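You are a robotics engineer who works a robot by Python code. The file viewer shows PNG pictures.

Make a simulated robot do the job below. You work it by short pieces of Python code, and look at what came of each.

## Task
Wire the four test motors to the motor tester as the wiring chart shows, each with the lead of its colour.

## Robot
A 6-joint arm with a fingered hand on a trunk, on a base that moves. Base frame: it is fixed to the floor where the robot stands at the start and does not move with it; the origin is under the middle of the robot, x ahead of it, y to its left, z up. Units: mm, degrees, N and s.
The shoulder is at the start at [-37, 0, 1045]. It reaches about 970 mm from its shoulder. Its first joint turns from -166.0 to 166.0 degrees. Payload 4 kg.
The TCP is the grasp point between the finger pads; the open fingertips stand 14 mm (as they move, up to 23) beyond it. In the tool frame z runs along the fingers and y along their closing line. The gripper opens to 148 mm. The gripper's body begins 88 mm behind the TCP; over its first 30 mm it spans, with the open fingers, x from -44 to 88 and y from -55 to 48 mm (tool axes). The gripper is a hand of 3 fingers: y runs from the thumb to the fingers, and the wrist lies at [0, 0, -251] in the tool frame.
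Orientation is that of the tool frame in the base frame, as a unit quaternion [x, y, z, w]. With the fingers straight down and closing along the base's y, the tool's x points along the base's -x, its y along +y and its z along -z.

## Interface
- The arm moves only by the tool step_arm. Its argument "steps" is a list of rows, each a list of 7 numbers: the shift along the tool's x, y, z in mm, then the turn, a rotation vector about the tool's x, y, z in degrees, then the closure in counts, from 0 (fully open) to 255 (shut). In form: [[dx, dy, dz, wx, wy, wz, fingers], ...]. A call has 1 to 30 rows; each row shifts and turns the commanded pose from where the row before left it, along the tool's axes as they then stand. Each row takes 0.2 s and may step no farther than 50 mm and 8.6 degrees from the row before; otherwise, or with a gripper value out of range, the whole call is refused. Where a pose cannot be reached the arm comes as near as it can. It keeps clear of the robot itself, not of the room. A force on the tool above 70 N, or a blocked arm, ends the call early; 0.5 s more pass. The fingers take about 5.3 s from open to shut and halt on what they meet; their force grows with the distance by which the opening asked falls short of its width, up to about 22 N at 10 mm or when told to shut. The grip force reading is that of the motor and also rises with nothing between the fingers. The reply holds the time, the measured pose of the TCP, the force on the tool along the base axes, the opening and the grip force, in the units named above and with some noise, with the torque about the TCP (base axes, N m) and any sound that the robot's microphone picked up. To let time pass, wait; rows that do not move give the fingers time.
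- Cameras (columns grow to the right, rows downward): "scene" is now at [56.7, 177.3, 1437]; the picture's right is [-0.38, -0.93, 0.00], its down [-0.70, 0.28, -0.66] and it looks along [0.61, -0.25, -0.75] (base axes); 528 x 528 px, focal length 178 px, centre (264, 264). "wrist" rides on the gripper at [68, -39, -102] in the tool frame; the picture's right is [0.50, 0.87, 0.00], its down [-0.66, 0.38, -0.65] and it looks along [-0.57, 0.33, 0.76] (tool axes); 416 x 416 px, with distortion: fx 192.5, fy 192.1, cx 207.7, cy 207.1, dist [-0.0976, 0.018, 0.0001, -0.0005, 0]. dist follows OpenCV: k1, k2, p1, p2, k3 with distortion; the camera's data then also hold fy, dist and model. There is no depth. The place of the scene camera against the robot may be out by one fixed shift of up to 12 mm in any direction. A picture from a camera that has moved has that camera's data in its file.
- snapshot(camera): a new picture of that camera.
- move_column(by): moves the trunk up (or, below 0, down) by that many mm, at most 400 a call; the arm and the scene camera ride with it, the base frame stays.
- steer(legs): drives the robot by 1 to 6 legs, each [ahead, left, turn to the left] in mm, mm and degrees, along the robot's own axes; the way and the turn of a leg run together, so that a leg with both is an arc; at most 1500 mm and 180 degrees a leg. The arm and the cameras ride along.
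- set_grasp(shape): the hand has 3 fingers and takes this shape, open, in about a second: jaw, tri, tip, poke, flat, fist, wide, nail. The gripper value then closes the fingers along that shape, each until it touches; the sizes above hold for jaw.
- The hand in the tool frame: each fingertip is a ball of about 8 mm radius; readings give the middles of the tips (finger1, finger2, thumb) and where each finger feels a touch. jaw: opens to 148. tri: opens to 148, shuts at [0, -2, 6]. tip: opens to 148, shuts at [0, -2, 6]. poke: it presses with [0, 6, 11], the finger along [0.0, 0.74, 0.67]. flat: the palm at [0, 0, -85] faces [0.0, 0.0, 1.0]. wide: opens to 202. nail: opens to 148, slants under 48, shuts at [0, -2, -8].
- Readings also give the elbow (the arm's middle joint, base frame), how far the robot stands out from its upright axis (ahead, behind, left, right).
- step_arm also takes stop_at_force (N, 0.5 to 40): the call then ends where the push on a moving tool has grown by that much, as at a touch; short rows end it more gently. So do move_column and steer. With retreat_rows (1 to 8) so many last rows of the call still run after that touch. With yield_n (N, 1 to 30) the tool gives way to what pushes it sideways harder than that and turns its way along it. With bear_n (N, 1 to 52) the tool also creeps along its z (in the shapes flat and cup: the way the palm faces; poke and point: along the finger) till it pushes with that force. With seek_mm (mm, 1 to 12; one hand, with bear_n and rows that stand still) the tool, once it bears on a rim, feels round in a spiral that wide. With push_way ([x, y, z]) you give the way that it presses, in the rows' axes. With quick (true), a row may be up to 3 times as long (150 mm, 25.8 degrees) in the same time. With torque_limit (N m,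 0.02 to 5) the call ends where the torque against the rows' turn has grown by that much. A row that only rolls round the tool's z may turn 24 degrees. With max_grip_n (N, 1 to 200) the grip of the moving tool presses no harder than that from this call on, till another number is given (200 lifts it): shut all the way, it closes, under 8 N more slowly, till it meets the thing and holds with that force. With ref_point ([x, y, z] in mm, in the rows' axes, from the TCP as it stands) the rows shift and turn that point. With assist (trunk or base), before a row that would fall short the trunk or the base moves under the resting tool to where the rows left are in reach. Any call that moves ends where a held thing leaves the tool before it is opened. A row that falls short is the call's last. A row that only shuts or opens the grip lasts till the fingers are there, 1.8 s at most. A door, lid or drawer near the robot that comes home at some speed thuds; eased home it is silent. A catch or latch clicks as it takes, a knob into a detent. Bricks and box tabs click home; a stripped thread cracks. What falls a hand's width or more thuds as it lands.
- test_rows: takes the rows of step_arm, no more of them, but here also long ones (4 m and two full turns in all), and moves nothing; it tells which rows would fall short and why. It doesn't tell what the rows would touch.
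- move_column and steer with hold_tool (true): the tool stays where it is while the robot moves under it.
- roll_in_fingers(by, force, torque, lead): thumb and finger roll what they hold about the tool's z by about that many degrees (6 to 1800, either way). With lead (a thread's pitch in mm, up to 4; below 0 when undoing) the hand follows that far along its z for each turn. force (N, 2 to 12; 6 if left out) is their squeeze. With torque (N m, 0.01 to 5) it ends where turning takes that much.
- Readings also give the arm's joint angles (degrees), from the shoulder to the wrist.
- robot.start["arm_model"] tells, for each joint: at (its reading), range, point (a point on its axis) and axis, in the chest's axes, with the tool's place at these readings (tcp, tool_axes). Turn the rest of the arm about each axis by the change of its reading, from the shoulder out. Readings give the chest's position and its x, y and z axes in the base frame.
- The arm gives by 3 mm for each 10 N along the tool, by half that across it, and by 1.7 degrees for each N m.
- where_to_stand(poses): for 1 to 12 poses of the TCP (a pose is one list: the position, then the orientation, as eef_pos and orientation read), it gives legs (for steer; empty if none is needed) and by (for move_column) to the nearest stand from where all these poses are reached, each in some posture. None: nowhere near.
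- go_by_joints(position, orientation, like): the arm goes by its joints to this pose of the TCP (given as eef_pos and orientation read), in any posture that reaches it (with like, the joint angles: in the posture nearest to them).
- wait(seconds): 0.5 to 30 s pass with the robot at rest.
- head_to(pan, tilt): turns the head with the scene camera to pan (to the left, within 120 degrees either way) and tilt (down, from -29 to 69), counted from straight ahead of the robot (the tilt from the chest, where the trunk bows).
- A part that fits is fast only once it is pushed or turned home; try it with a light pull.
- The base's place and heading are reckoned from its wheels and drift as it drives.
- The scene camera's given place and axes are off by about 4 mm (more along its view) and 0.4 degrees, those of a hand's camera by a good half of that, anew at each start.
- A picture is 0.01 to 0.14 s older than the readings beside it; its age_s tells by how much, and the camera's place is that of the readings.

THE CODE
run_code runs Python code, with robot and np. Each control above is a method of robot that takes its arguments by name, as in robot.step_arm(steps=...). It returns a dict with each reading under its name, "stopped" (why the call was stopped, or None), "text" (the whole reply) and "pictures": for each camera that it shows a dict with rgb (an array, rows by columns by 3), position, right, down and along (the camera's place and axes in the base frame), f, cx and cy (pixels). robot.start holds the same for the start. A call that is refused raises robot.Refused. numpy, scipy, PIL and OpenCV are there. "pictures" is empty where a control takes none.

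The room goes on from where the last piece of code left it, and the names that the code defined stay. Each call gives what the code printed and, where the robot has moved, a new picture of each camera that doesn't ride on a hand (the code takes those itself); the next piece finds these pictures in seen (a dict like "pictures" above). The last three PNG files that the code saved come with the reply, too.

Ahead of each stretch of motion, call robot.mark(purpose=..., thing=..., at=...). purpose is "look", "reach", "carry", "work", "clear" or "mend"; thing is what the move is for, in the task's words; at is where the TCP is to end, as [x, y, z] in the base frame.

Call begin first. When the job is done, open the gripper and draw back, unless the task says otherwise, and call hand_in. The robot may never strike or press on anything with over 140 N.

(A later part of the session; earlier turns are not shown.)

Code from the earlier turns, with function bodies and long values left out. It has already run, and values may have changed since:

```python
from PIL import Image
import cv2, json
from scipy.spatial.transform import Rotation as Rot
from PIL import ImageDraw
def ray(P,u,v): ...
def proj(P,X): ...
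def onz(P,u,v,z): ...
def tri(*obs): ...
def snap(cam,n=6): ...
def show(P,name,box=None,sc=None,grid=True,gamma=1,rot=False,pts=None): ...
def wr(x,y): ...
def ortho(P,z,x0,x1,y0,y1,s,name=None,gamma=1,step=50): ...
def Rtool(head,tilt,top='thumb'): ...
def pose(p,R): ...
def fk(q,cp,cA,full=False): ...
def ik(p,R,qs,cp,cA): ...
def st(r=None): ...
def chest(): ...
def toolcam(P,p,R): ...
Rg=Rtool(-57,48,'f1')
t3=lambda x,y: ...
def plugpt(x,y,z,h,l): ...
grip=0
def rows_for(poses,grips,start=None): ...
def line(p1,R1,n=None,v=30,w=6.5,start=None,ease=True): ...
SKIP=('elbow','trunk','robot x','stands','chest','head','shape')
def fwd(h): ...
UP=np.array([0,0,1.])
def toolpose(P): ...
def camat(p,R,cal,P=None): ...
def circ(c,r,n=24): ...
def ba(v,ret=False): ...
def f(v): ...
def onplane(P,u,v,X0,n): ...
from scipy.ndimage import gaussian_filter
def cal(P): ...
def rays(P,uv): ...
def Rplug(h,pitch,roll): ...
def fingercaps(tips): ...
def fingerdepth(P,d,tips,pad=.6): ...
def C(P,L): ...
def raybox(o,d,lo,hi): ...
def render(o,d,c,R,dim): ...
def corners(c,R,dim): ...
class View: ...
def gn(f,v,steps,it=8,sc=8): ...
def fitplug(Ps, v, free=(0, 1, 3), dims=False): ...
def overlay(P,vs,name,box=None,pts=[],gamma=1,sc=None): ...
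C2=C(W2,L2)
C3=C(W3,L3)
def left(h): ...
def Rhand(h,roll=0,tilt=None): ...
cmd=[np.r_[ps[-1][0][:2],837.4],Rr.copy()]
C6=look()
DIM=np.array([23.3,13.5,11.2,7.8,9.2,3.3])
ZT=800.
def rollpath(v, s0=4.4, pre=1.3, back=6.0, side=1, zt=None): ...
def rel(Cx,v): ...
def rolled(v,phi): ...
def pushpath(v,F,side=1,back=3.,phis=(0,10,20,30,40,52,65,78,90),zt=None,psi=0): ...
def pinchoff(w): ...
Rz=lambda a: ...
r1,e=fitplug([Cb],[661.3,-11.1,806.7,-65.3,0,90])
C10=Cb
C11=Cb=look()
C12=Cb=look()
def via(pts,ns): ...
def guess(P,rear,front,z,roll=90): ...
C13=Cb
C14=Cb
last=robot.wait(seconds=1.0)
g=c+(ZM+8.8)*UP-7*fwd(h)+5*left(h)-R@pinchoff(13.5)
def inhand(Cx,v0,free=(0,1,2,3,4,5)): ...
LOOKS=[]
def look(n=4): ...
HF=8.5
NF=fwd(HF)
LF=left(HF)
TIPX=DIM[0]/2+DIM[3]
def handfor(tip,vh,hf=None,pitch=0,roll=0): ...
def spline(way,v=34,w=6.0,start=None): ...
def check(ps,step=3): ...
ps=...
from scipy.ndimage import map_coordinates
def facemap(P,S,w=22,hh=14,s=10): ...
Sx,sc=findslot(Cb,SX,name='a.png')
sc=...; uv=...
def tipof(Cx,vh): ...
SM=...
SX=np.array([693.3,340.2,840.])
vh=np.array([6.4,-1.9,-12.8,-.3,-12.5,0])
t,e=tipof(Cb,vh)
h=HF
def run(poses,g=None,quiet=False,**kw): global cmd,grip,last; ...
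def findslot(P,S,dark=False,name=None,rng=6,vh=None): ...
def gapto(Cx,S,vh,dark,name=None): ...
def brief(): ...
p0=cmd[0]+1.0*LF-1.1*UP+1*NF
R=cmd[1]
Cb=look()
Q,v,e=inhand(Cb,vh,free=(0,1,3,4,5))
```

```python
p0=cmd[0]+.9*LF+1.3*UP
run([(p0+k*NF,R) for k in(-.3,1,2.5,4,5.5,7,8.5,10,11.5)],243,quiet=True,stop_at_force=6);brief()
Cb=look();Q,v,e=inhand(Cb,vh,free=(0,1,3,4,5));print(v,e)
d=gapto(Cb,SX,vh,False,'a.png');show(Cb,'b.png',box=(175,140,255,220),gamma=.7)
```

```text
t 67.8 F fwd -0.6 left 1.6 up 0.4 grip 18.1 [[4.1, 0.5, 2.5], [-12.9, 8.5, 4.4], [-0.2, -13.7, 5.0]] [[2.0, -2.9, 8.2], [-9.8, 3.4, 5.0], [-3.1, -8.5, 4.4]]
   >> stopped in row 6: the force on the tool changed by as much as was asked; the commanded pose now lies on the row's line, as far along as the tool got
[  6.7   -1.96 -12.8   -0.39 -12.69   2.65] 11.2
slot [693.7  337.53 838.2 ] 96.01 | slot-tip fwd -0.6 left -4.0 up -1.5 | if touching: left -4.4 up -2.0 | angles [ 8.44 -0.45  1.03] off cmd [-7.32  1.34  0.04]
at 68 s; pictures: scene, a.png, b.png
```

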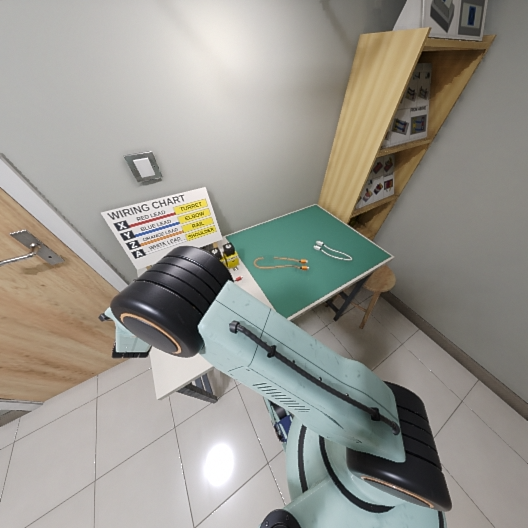

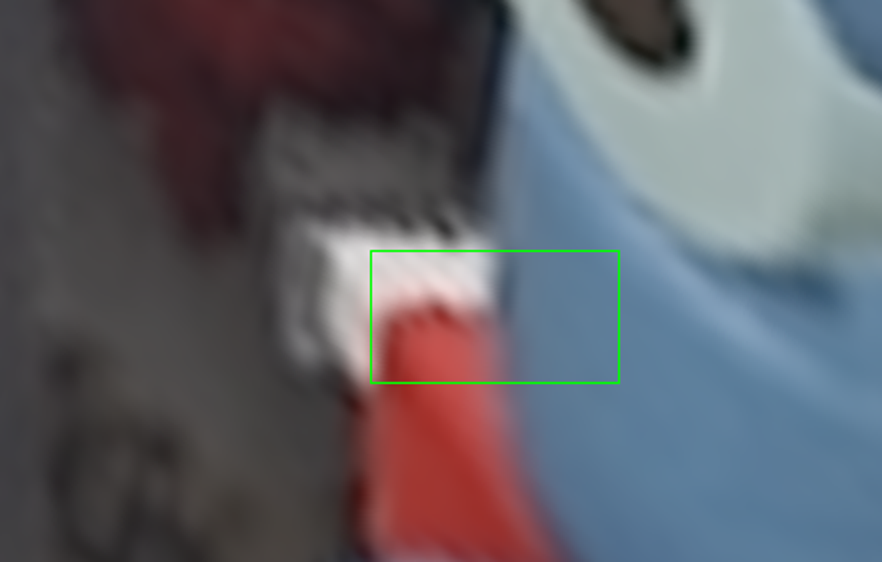

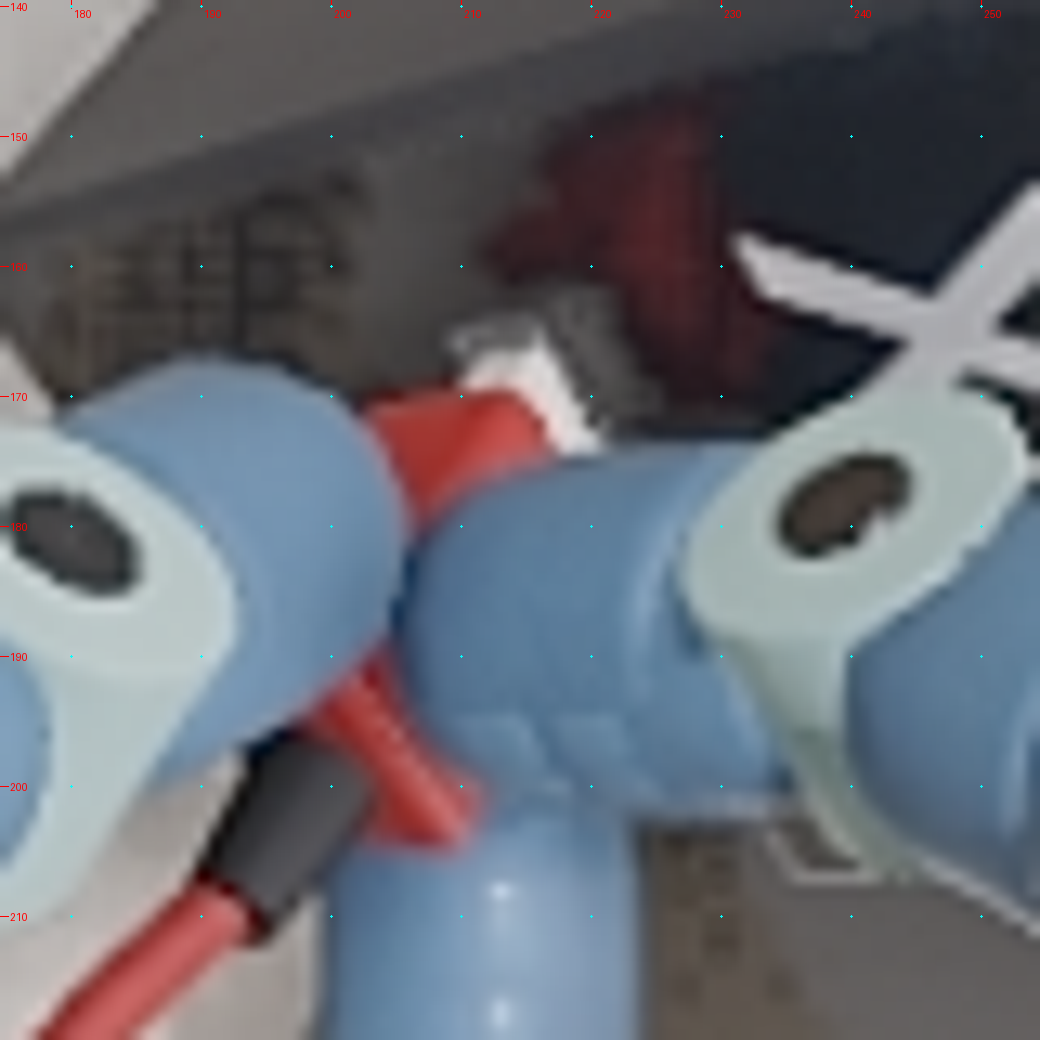

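```python
def run(poses,g=None,quiet=False,**kw):
    global last,cmd,grip
    if g is None:g=grip
    gs=[g]*len(poses) if np.isscalar(g) else list(g)
    last=robot.step_arm(steps=rows_for(poses,gs),**kw);grip=gs[-1];p,R=st()
    if last['stopped'] or 'bear_n' in kw or 'yield_n' in kw:
        Rl=poses[-1][1];cmd=[p,Rl.copy() if np.degrees(Rot.from_matrix(R.T@Rl).magnitude())<1.2 and 'yield_n' not in kw else R]
    else: cmd=[poses[-1][0].copy(),poses[-1][1].copy()]
    if not quiet:
        brief();print('  at',p,'off plan',p-poses[-1][0],Rot.from_matrix(R@poses[-1][1].T).as_rotvec(degrees=True),'q',np.round(last['joint angles']))
    elif last['stopped']:print('STOPPED',last['stopped'])
    return last
cmd=[st()[0],R]
run([(cmd[0]-1.1*UP-.3*NF,R)],243,quiet=True)
run([tuple(cmd)]*3,243,bear_n=12,seek_mm=2.5,push_way=(R.T@NF).tolist())
Cb=look();Q,v,e=inhand(Cb,vh,free=(0,1,3,4,5));print(v,e,tipof(Cb,vh),(tipof(Cb,vh)[0]-SX)@NF)
show(Cb,'b.png',box=(175,140,255,220),gamma=.7)
```

```text
t 85.7 F fwd -5.5 left 1.2 up 1.2 grip 21.0 [[3.6, 2.8, 0.7], [-12.4, 6.8, 3.9], [-0.4, -13.0, 3.8]] [[1.7, -1.0, 8.8], [-11.1, 4.0, 4.8], [-2.2, -8.3, 4.7]]
   >> the tool went since the first touch: [3.5, 3.1, 1.7]
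  at [669.3 341.  853.6] off plan [4.   3.14 2.3 ] [-2.28  4.4  -2.72] q [-50.  46.   0.  90.  76. -42.  10.]
[  6.32  -1.87 -12.8   -5.9  -17.21   2.83] 12.3 (array([695.96, 342.88, 838.27]), array([ 5.5 , -5.27, -0.86])) 3.0289913704638827
at 86 s; pictures: scene, b.png
```

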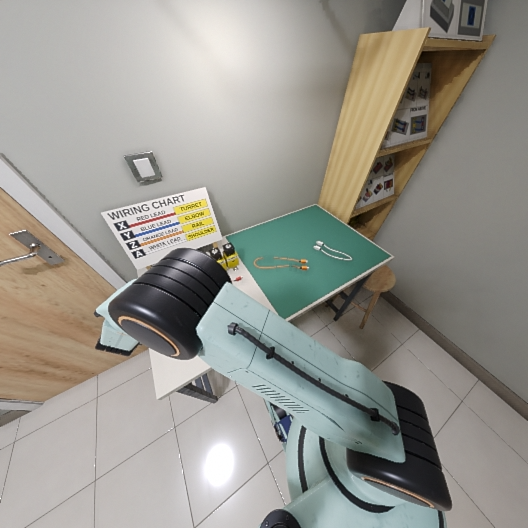

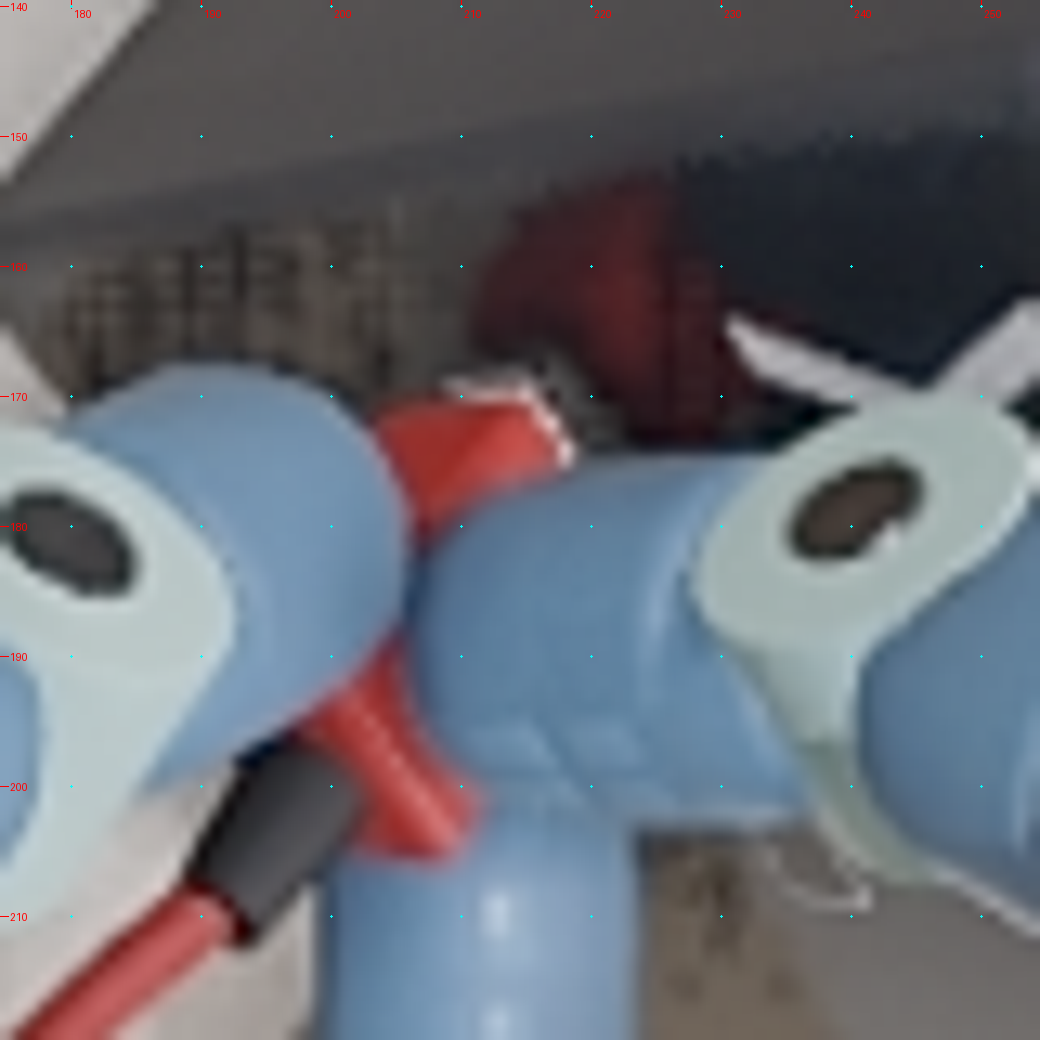

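```python
print(last['text'])
def worldplug(Cx,vh):
    p,R=toolpose(Cx['raw']);RH=R@Rhand(0).T;return np.r_[p+RH@vh[:3],tipof(Cx,vh)[1]]
def rim(S): return [S+a*LF+b*UP for a in(-6.2,6.2) for b in(-3.3,3.3)]
D0=DIM.copy();DIM[3]=4.5
for fr in((0,1,3,4,5),(0,2,3,4,5)):
    Q,v,e=inhand(Cb,vh,free=fr);print(v,e,tipof(Cb,v))
DIM=D0
overlay(Cb,[worldplug(Cb,v)],'b.png',box=(185,150,245,215),pts=rim(SX),gamma=.7)
ims=[facemap(c,SX+12*UP,w=26,hh=30,s=7) for c in(LOOKS[0],LOOKS[2],LOOKS[3],Cb)]
I=(255*(np.clip(np.hstack(ims),0,255)/255)**.7).astype(np.uint8);I[::35,:,1]=160;I[:,182::365,1]=160;Image.fromarray(I).save('a.png')
```

```text
time_s: 85.7
eef_pos: [669.3, 341.0, 853.6]
orientation: [0.841, 0.277, 0.453, 0.102]
force: [-5.8, -0.9, 3.1]
mean force: [-5.66, 0.37, 1.24]
moment: [-0.03, -0.01, -0.05]
finger_gap: 15.9
finger_force: 21.0
shape: tip
fingertips: [[3.6, 2.8, 0.7], [-12.4, 6.8, 3.9], [-0.4, -13.0, 3.8]]
touch: [[1.7, -1.0, 8.8], [-11.1, 4.0, 4.8], [-2.2, -8.3, 4.7]]
joint angles: [-50.2, 45.5, 0.0, 89.9, 75.5, -41.8, 9.6]
elbow: [333.5, 115.6, 1242.4]
joints allow a turn about the tool's z of: [160.0, -180.0]
the tool went since the first touch: [3.5, 3.1, 1.7]
trunk travel left (down, up): [-196.0, 120.0]
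robot x, y, heading: [139.1, -108.4, -0.6]
stands out: [542.0, 310.0, 543.0, 260.0]
chest position: [75.3, -110.0, 1051.3]
chest axes: [[0.9838, -0.0052, -0.1794], [0.0053, 1.0, 0.0003], [0.1794, -0.0013, 0.9838]]
head pan, tilt: [-22.2, 48.9]
[  6.5   -2.5  -12.8   -6.2  -15.23  16.52] 13.2 (array([696.11, 340.34, 837.39]), array([-0.29, -7.96, 16.41]))
[  5.8   -1.9  -11.84  -6.2  -15.21  16.6 ] 13.1 (array([695.24, 340.87, 838.26]), array([-0.29, -7.93, 16.48]))
at 86 s; pictures: b.png, a.png
```

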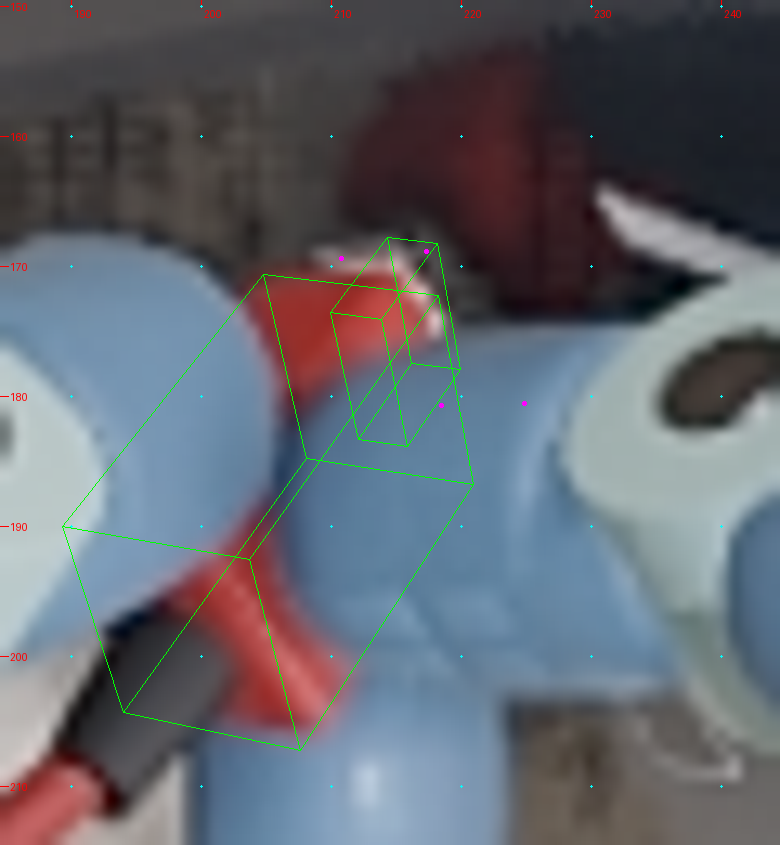

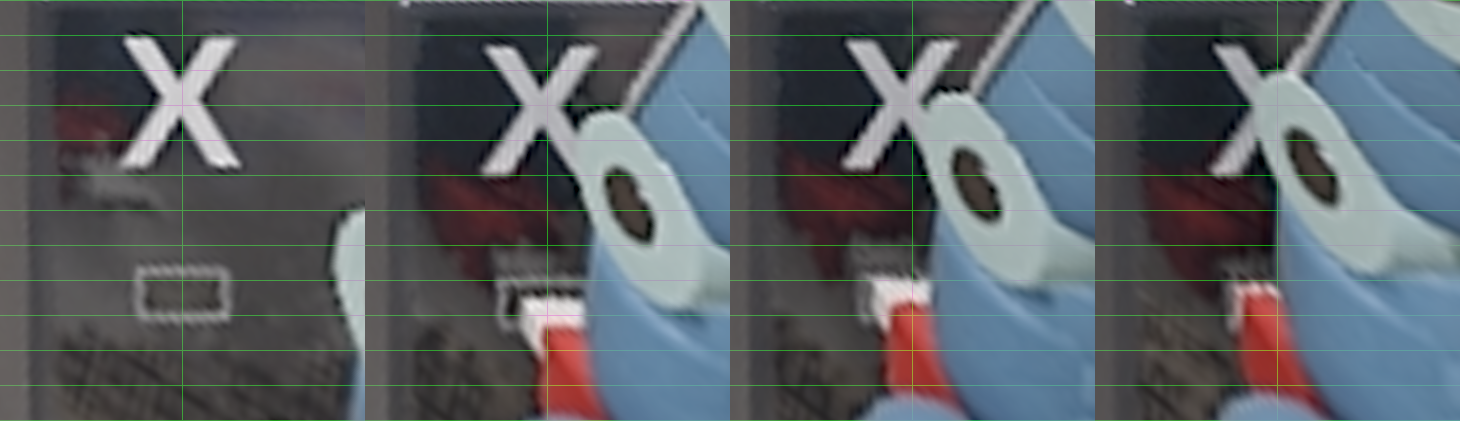

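```python
cmd=[(st()[0]+toolpose(Cb['raw'])[0])/2,toolpose(Cb['raw'])[1]]
T0=SX+.8*LF-1.3*UP
p3,R=handfor(T0+2.5*NF,vh)
run(line(p3,R,n=4),243)
run([(p3+k*NF,R) for k in(1.5,3,4.5,6,7.5,9,10)],243,stop_at_force=16)
Cb=look();print(tipof(Cb,vh),(tipof(Cb,vh)[0]-SX)@NF)
def panel(cs,S,name):
    ims=[facemap(c,S+9*UP,w=24,hh=27,s=9) for c in cs]
    I=(255*(np.clip(np.hstack(ims),0,255)/255)**.7).astype(np.uint8);I[9::45,::4,1]=255;I[::4,216::433,1]=255;Image.fromarray(I).save(name)
panel([LOOKS[0],LOOKS[-2],Cb],SX,'a.png');show(Cb,'b.png',box=(175,140,255,220),gamma=.7)
```

```text
t 87.0 F fwd -3.2 left -0.0 up 2.0 grip 18.7 [[3.4, 1.9, 1.9], [-11.2, 7.4, 3.7], [0.0, -14.2, 5.1]] [[0.9, 0.4, 9.2], [-9.7, 3.0, 5.1], [-1.8, -10.1, 3.6]]
  at [669.3 338.4 851.3] off plan [ 2.09 -0.6   1.49] [ 0.23 -0.33 -0.14] q [-50.  46.   0.  94.  62. -45.  22.]
t 88.8 F fwd -14.7 left -1.4 up 5.9 grip 19.2 [[4.2, 1.5, 1.1], [-12.6, 6.9, 3.6], [0.0, -14.2, 5.1]] [[0.9, 0.2, 9.1], [-10.6, 3.6, 5.1], [-1.9, -10.8, 3.7]]
   >> heard: snap
  at [672.9 340.  851.3] off plan [-4.2  -0.48  1.49] [ 0.15 -0.03  0.05] q [-49.  46.   0.  93.  62. -44.  21.]
(array([701.83, 342.8 , 839.6 ]), array([8.49, 0.15, 0.1 ])) 8.82531031410852
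at 89 s; pictures: scene, a.png, b.png
```

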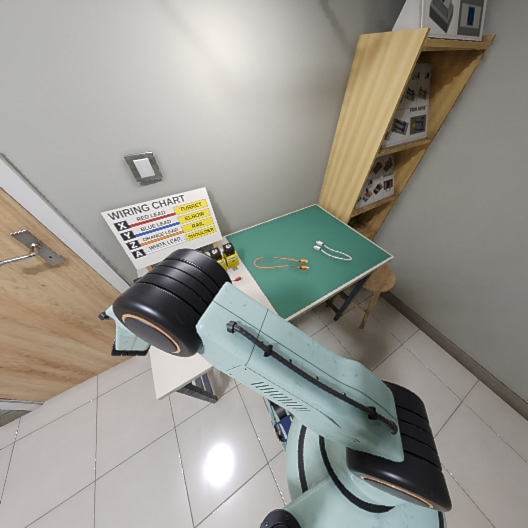

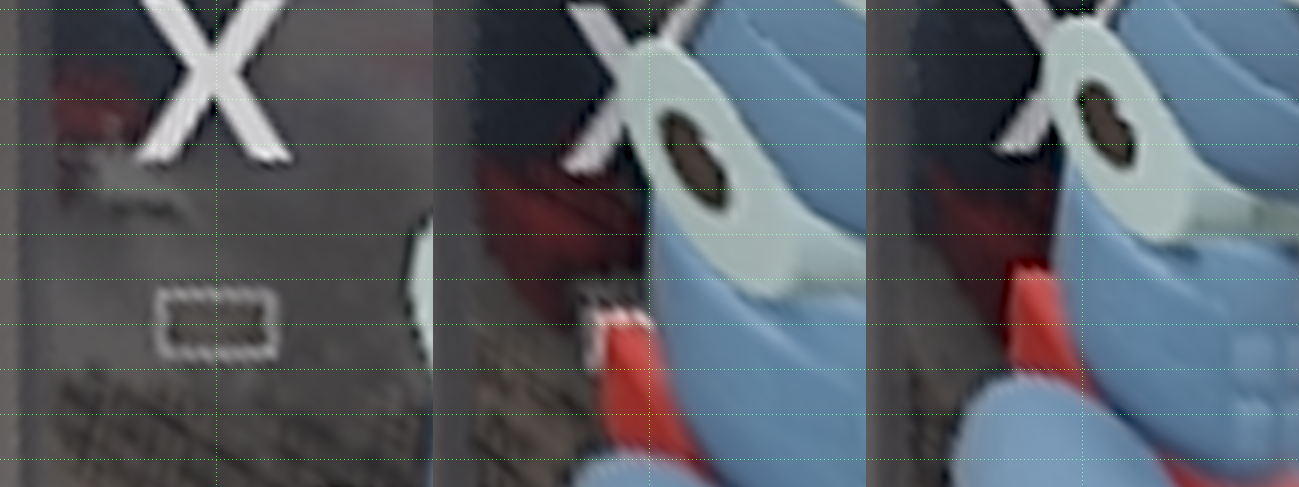

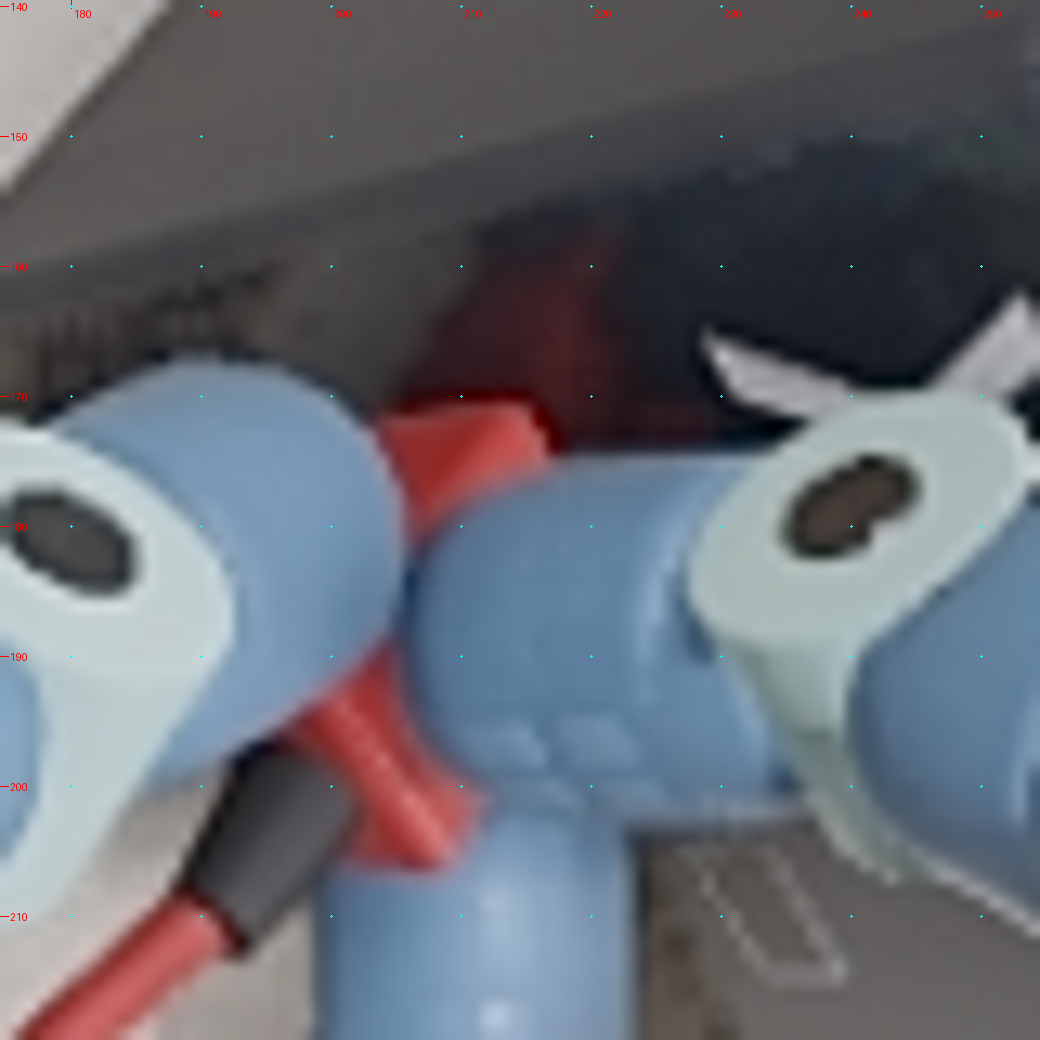

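```python
p0=cmd[0].copy()
run([(p0-3*NF+.7*UP,R),(p0-5.8*NF+1*UP,R),(p0-5.8*NF+1*UP,R),(p0-5.8*NF+1*UP,R)],243)
Cb=look();print((tipof(Cb,vh)[0]-SX)@NF);panel([LOOKS[-2],Cb],SX,'a.png')
```

```text
t 90.2 F fwd -5.7 left -1.0 up 3.1 grip 20.4 [[4.2, 1.5, 1.1], [-12.6, 6.9, 3.6], [-0.4, -12.7, 3.5]] [[0.1, -0.5, 9.5], [-9.9, 2.7, 3.5], [-2.5, -8.9, 3.4]]
  at [672.5 339.9 851.2] off plan [1.13 0.28 0.39] [ 0.2  -0.1  -0.01] q [-50.  46.   0.  93.  62. -45.  21.]
8.376593661175544
at 90 s; pictures: scene, a.png
```

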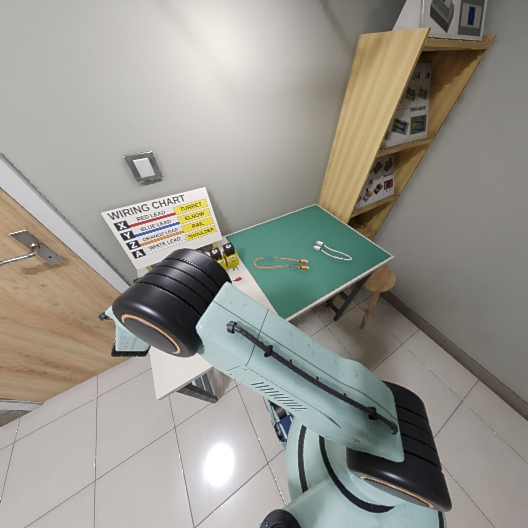

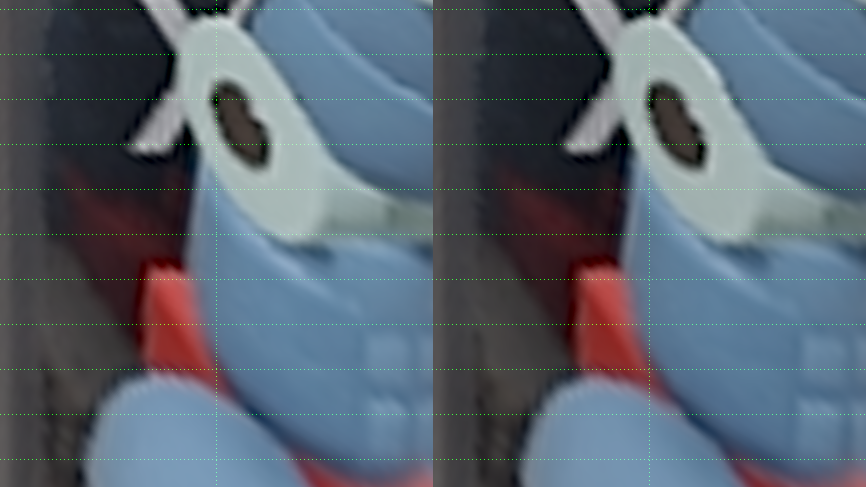

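```python
p0=cmd[0].copy()
run([(p0-2.5*NF+.7*UP,R)]+[(p0-4.5*NF+1.3*UP,R)]*3,243)
Cb=look();print((tipof(Cb,vh)[0]-SX)@NF);panel([LOOKS[-2],Cb],SX,'a.png')
```

```text
t 91.5 F fwd 4.3 left 1.2 up 0.5 grip 19.1 [[4.6, 1.2, 1.0], [-13.0, 7.7, 4.6], [0.0, -14.4, 4.4]] [[1.8, -1.2, 8.8], [-10.0, 2.1, 4.8], [-1.3, -9.2, 5.0]]
  at [671.7 339.4 852.4] off plan [4.78 0.45 0.29] [ 0.23 -0.19  0.  ] q [-50.  46.   0.  94.  62. -45.  22.]
7.5421652581203915
at 91 s; pictures: scene, a.png
```

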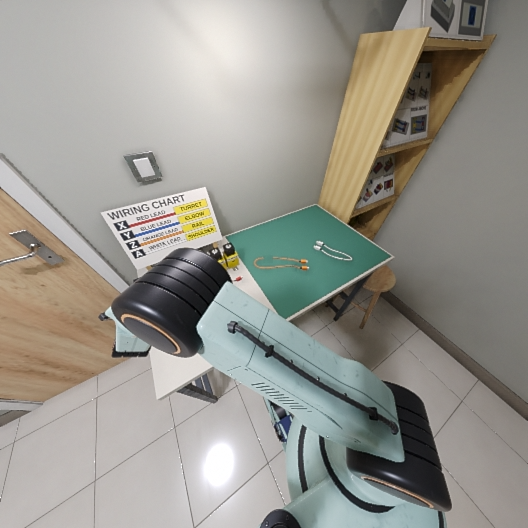

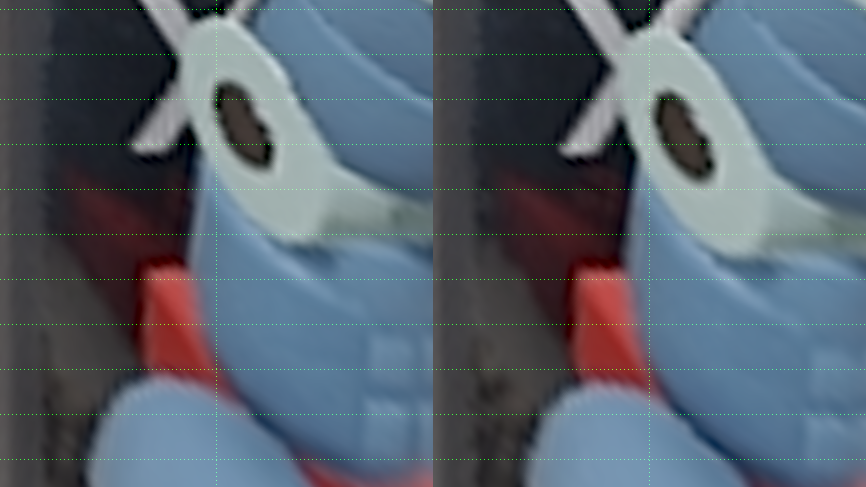

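```python
# mat edge
def edgepts(Cx):
    out=[]
    for x in range(480,760,10):
        y=-92+(x-417)*.145+np.arange(-12,12,.1);X=np.stack([np.full_like(y,x),y,np.full_like(y,800.6)],1);uv=proj(Cx,X)
        if uv.min()<3 or uv.max()>412:continue
        c=np.stack([map_coordinates(Cx['rgb'][...,k],uv.T[::-1],order=1) for k in range(3)],1)
        if not(c[:20,1].mean()>c[:20,0].mean()+20 and c[:20,1].mean()>c[:20,2].mean() and c[-20:,0].mean()>c[-20:,2].mean()>130):continue
        i=np.where(c[:,0]<(c[:20,0].mean()+c[-20:,0].mean())/2)[0].max();out.append((x,y[i]))
    return np.array(out)
for Cx in(C2,C3,C6,C13,C14):
    E=edgepts(Cx);k=np.polyfit(E[:,0]-650,E[:,1],1);print(len(E),np.degrees(np.arctan(k[0])),k[1],np.std(np.polyval(k,E[:,0]-650)-E[:,1]))
p0=cmd[0].copy()
robot.mark(purpose='clear',thing='red lead, first plug',at=(p0-25*NF+35*UP).tolist())
run([(p0,R)],219)
def grasppose(v,w,z,back=6.5):
    R=Rhand(v[3]);return np.r_[v[:2],z]-back*fwd(v[3])-R@pinchoff(w),R
r1=np.array([661.5,-11.2,806.6,-65.5,0,90]);g,Rg=grasppose(r1,11.2,ZT+9)
robot.mark(purpose='reach',thing='red lead, second plug',at=g.tolist())
ps=[(p0-3*NF+4*UP,R),(p0-10*NF+15*UP,R)]
ps+=spline([(p0-35*NF+45*UP-20*LF,Rhand(4,0,56)),(np.array([630,130,905.]),Rhand(-40)),(g+32*UP-6*fwd(-65)-12*left(-65),Rg)],start=ps[-1])
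if check(ps):run(ps,208)
Cb=look();show(Cb,'a.png',sc=3)
```

```text
Traceback (most recent call last):
  File "code54", line 13, in <module>
    E=edgepts(Cx);k=np.polyfit(E[:,0]-650,E[:,1],1);print(len(E),np.degrees(np.arctan(k[0])),k[1],np.std(np.polyval(k,E[:,0]-650)-E[:,1]))
                               ~^^^^^
IndexError: too many indices for array: array is 1-dimensional, but 2 were indexed
at 91 s; pictures: none, as the robot has not moved
```

```python
p0=cmd[0].copy()
robot.mark(purpose='clear',thing='red lead, first plug',at=(p0-25*NF+35*UP).tolist())
run([(p0,R)],219)
def grasppose(v,w,z,back=6.5):
    R=Rhand(v[3]);return np.r_[v[:2],z]-back*fwd(v[3])-R@pinchoff(w),R
r1=np.array([661.5,-11.2,806.6,-65.5,0,90]);g,Rg=grasppose(r1,11.2,ZT+9)
robot.mark(purpose='reach',thing='red lead, second plug',at=g.tolist())
ps=[(p0-3*NF+4*UP,R),(p0-10*NF+15*UP,R)]
ps+=spline([(p0-35*NF+45*UP-20*LF,Rhand(4,0,56)),(np.array([630,130,905.]),Rhand(-40)),(g+32*UP-6*fwd(-65)-12*left(-65),Rg)],start=ps[-1])
if check(ps):run(ps,208)
Cb=look();show(Cb,'a.png',sc=3)
```

```text
t 92.6 F fwd 0.2 left 0.5 up 0.6 grip 0.0 [[5.9, 2.6, 1.7], [-14.4, 9.9, 4.9], [0.8, -16.9, 4.8]] [None, [-10.9, 3.0, 4.7], None]
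  at [671.7 339.3 852.4] off plan [4.78 0.35 0.29] [ 0.23 -0.19  0.  ] q [-50.  46.   0.  94.  62. -45.  22.]
n 18 min [-53.  32.  95.  62. -64.  11.   0.] max [-31.  45. 100. 118. -45.  21.   0.] maxstep [3. 4. 2. 7. 2. 5. 0.]
t 96.7 F fwd 0.2 left -0.0 up -0.6 grip 0.2 [[18.4, 10.4, 6.1], [-19.3, 11.0, 6.2], [0.0, -22.2, 5.1]] None
  at [650.8  -6.8 848.6] off plan [ 5.08 -1.16 -2.25] [0.24 0.03 0.13] q [-31.  39.   0.  95. 118. -64.  19.]
at 97 s; pictures: scene, a.png
```

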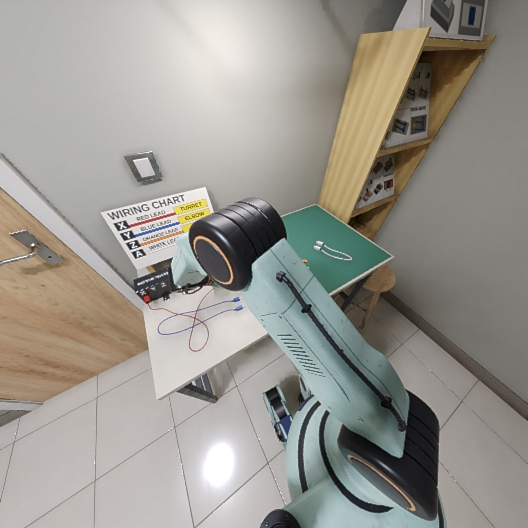

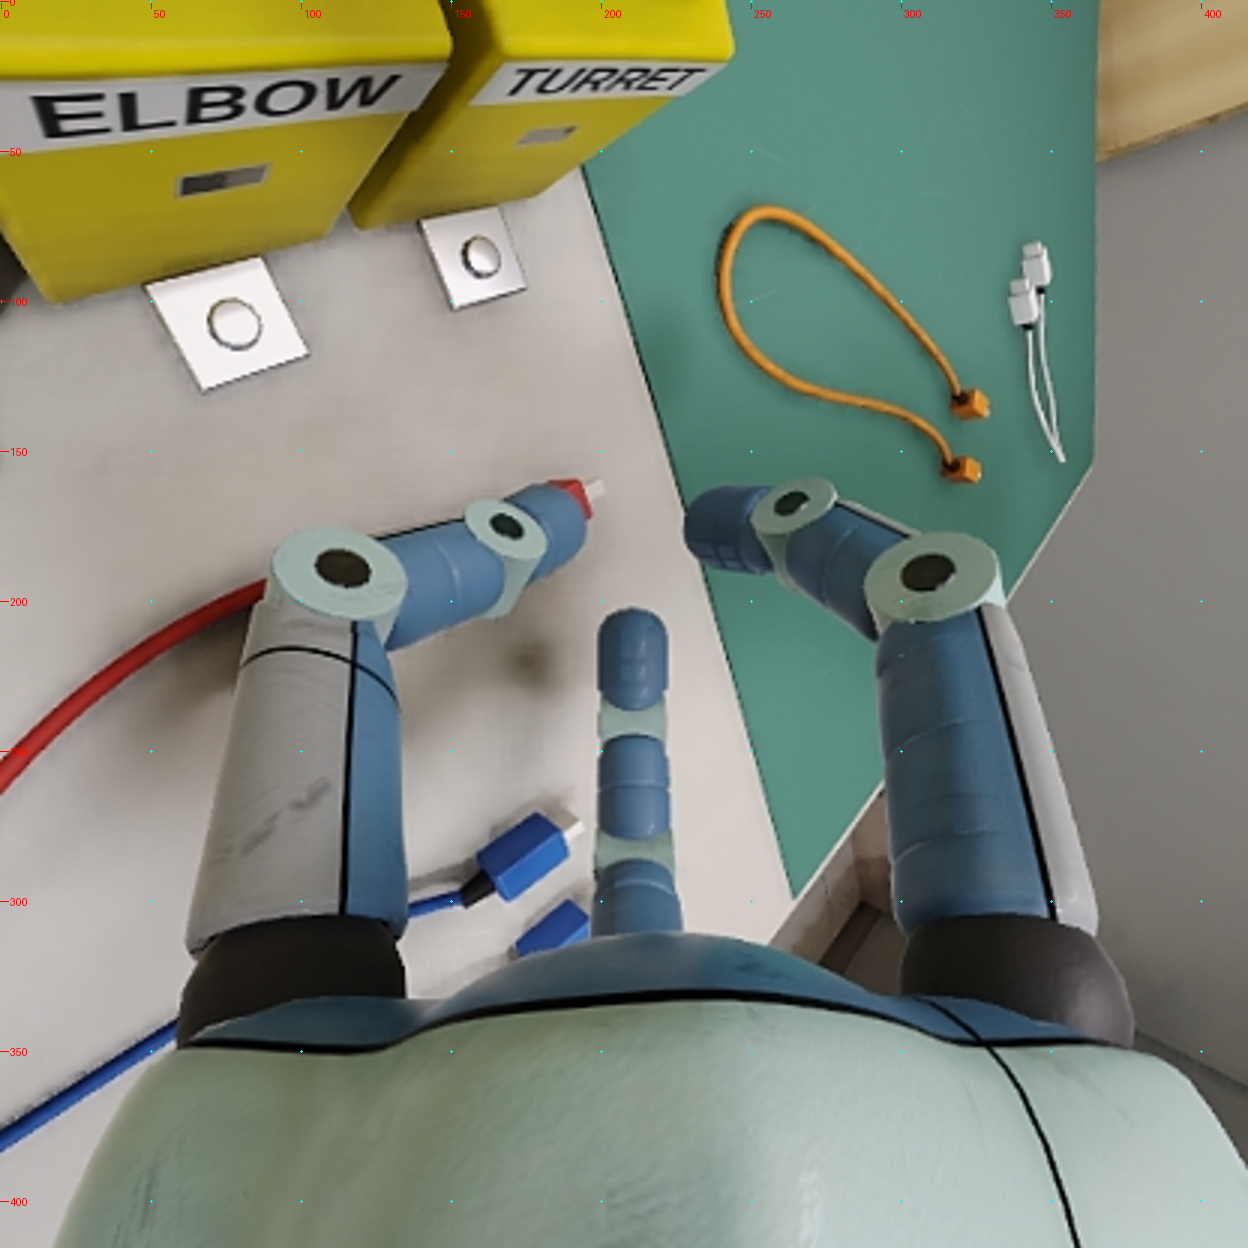

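```python
def sync(Cx=None,k=1.0):
    global cmd
    Cx=Cx or LOOKS[-1];p,R=toolpose(Cx['raw']);m=(p+st()[0])/2;d=m-cmd[0];cmd[0]=cmd[0]+k*d;print('sync',d,Rot.from_matrix(R@cmd[1].T).as_rotvec(degrees=True))
sync()
def edgepts(Cx):
    out=[]
    for x in range(480,760,10):
        y=-92+(x-417)*.145+np.arange(-18,18,.1);X=np.stack([np.full_like(y,x),y,np.full_like(y,800.0)],1);uv=proj(Cx,X)
        if uv.min()<3 or uv.max()>412:continue
        c=np.stack([map_coordinates(Cx['rgb'][...,k],uv.T[::-1],order=1) for k in range(3)],1)
        a=c[:40].mean(0);b=c[-40:].mean(0)
        if not(a[1]>a[0]+20 and a[1]>a[2] and b[0]>b[2]>110):continue
        i=np.where(c[:,0]<(c[:,0].min()+b[0])/2)[0].max();out.append((x,y[i]))
    return np.array(out)
for Cx in(C2,C3,C6,C13,C14,Cb):
    E=edgepts(Cx)
    if len(E)>4:k=np.polyfit(E[:,0]-650,E[:,1],1);print(len(E),np.degrees(np.arctan(k[0])),k[1],np.std(np.polyval(k,E[:,0]-650)-E[:,1]))
t=onz(Cb,200.5,161.7,811.3);print(t)
fs=[fitplug([Cb],np.r_[(t-19.4*fwd(a))[:2],806.6,a,0,90]) for a in(-65,-75,-85)];print(fs);v=min(fs,key=lambda a:a[1])[0];overlay(Cb,[v],'a.png',box=(160,140,220,200));show(Cb,'b.png',box=(175,145,215,185))
S=snap('scene',4);ortho(S,803,380,800,-150,400,2,'c.png')
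```

```text
sync [ 4.72 -0.59 -2.45] [ 0.16  0.11 -0.11]
26 7.860658637109982 -72.07863935969861 0.294500481877152
21 7.955672922670622 -72.18003677552213 0.1844641937203633
22 7.922478538686298 -72.40458664546892 0.1382646197441278
15 1.0444418691624215 -70.80350922722025 4.84034865538932
21 10.22775665275022 -71.3969047619047 6.781378397532676
23 7.933590214100382 -71.36783908292256 0.17540791931865043
[665.52 -31.08 811.3 ]
[(array([662.86, -11.66, 806.6 , -82.68,   0.  ,  90.  ]), 3.1), (array([662.68, -11.7 , 806.6 , -81.68,   0.  ,  90.  ]), 3.3), (array([662.95, -11.71, 806.6 , -83.43,   0.  ,  90.  ]), 3.3)]
at 97 s; pictures: a.png, b.png, c.png
```

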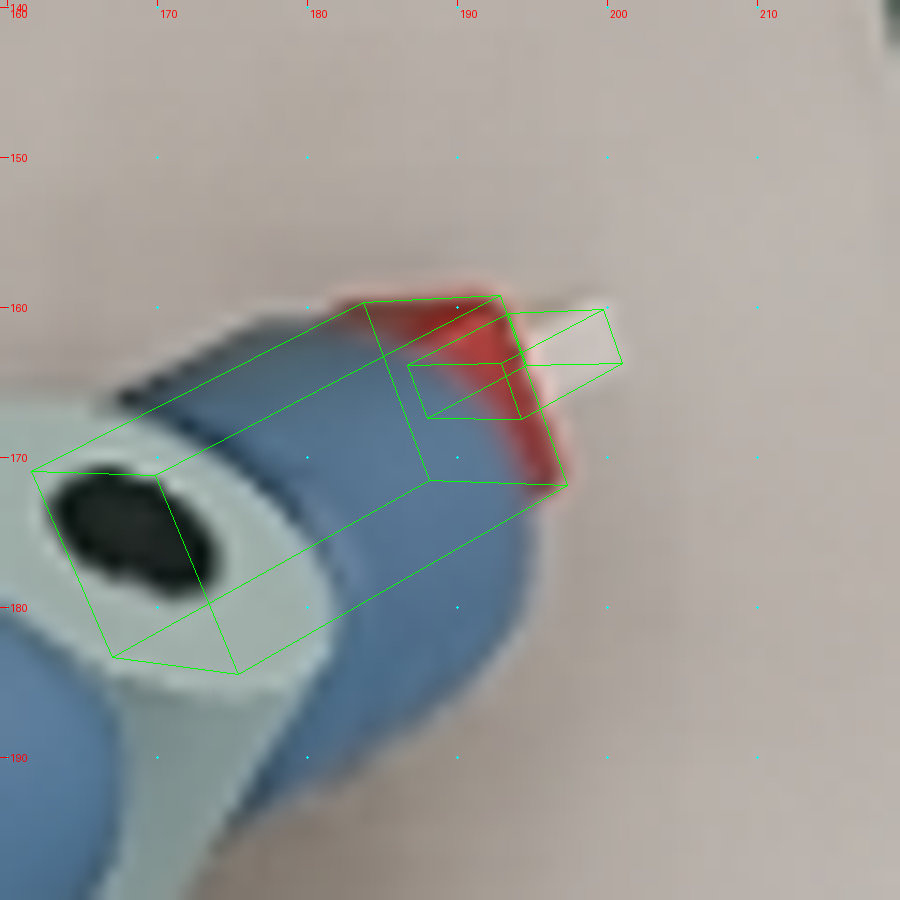

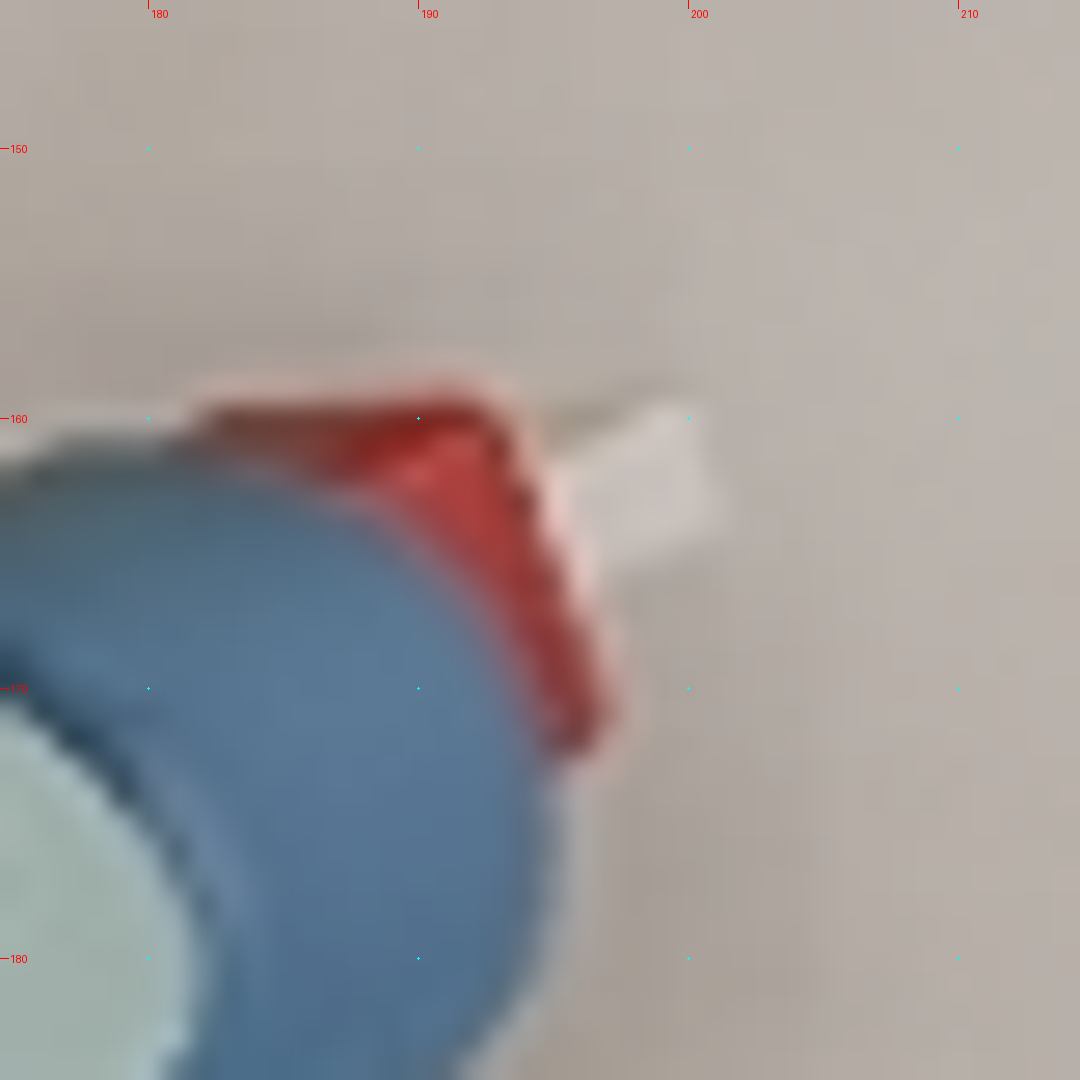

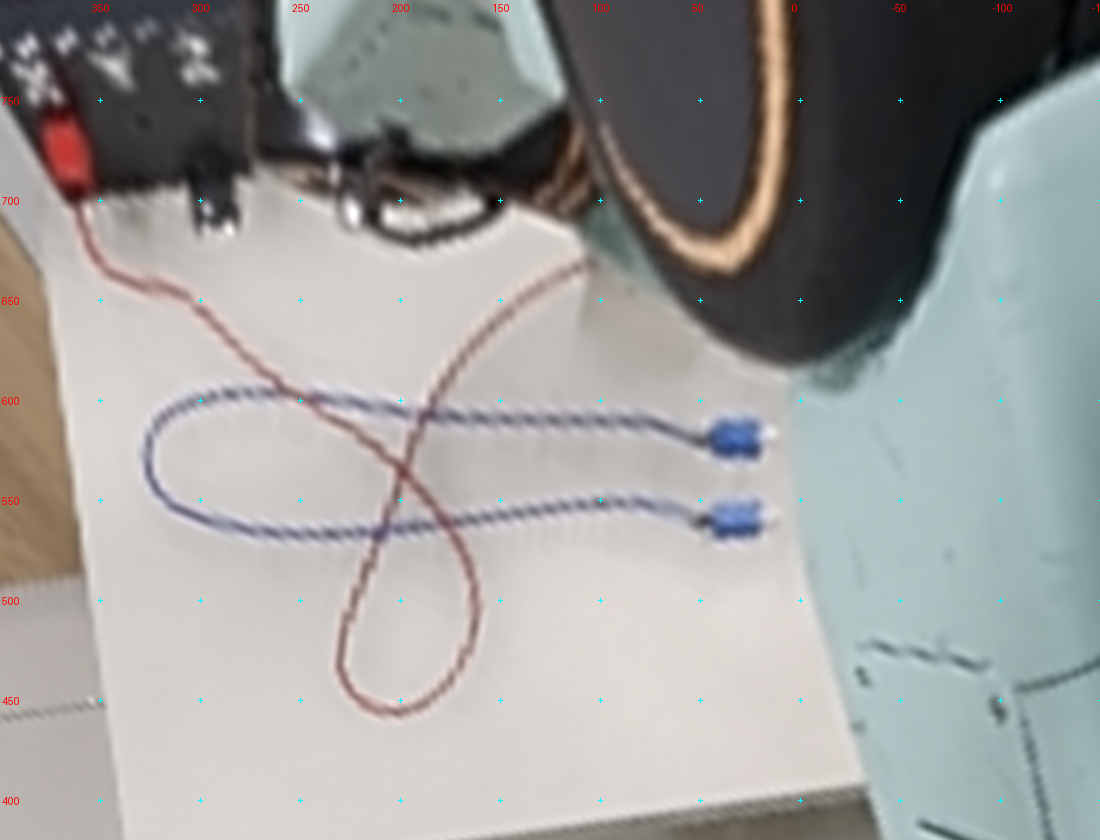

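```python
HM=8.0
def fence(x): return np.array([x,-72.1+(x-650)*np.tan(np.radians(HM)),0])
def pinch(v,w,zt,back=6.5,gv=243,hand_h=None,zb=9.0,pre=[],**kw):
    hh=v[3] if hand_h is None else hand_h;R=Rhand(hh);g=np.r_[v[:2],zt+zb]-back*fwd(v[3])-R@pinchoff(w)
    ps=spline(pre+[(g+10*UP,R),(g+2*UP,R)],v=14,w=5);n=len(ps)
    ps+=[(g+1.3*UP,R),(g+.5*UP,R),(g,R),(g,R),(g,R)]
    run(ps,[grip]*n+[gv]*5,**kw);return g,R
r1=np.array([662.7,-11.7,806.6,-82,0,90]);h=-67
g,R=pinch(r1,11.2,ZT,back=5,hand_h=h,max_grip_n=8)
Cb=look();v,e=fitplug([Cb],np.r_[r1[:3],-72,0,90]);print(v,e);rel(Cb,v);overlay(Cb,[v],'a.png',box=(160,140,250,230))
```

```text
t 99.5 F fwd 0.3 left -0.0 up 0.0 grip 6.3 [[6.3, 3.2, 2.6], [-11.0, 8.5, 4.7], [-0.7, -13.7, 4.3]] [[1.1, 3.5, 9.2], [-7.7, 2.5, 6.1], [-3.1, -8.9, 4.9]]
  at [662.7  -7.8 821.4] off plan [ 0.39 -0.32  2.55] [0.18 0.11 0.27] q [-30.  43.   0.  91. 118. -64.  19.]
[662.41 -15.12 806.6  -66.45   0.    90.  ] 7.7
f1 fwd 0.1 left 4.6 up 23.4
f2 fwd -6.7 left -8.7 up 12.8
th fwd -8.3 left 15.7 up 11.4
at 100 s; pictures: scene, a.png
```

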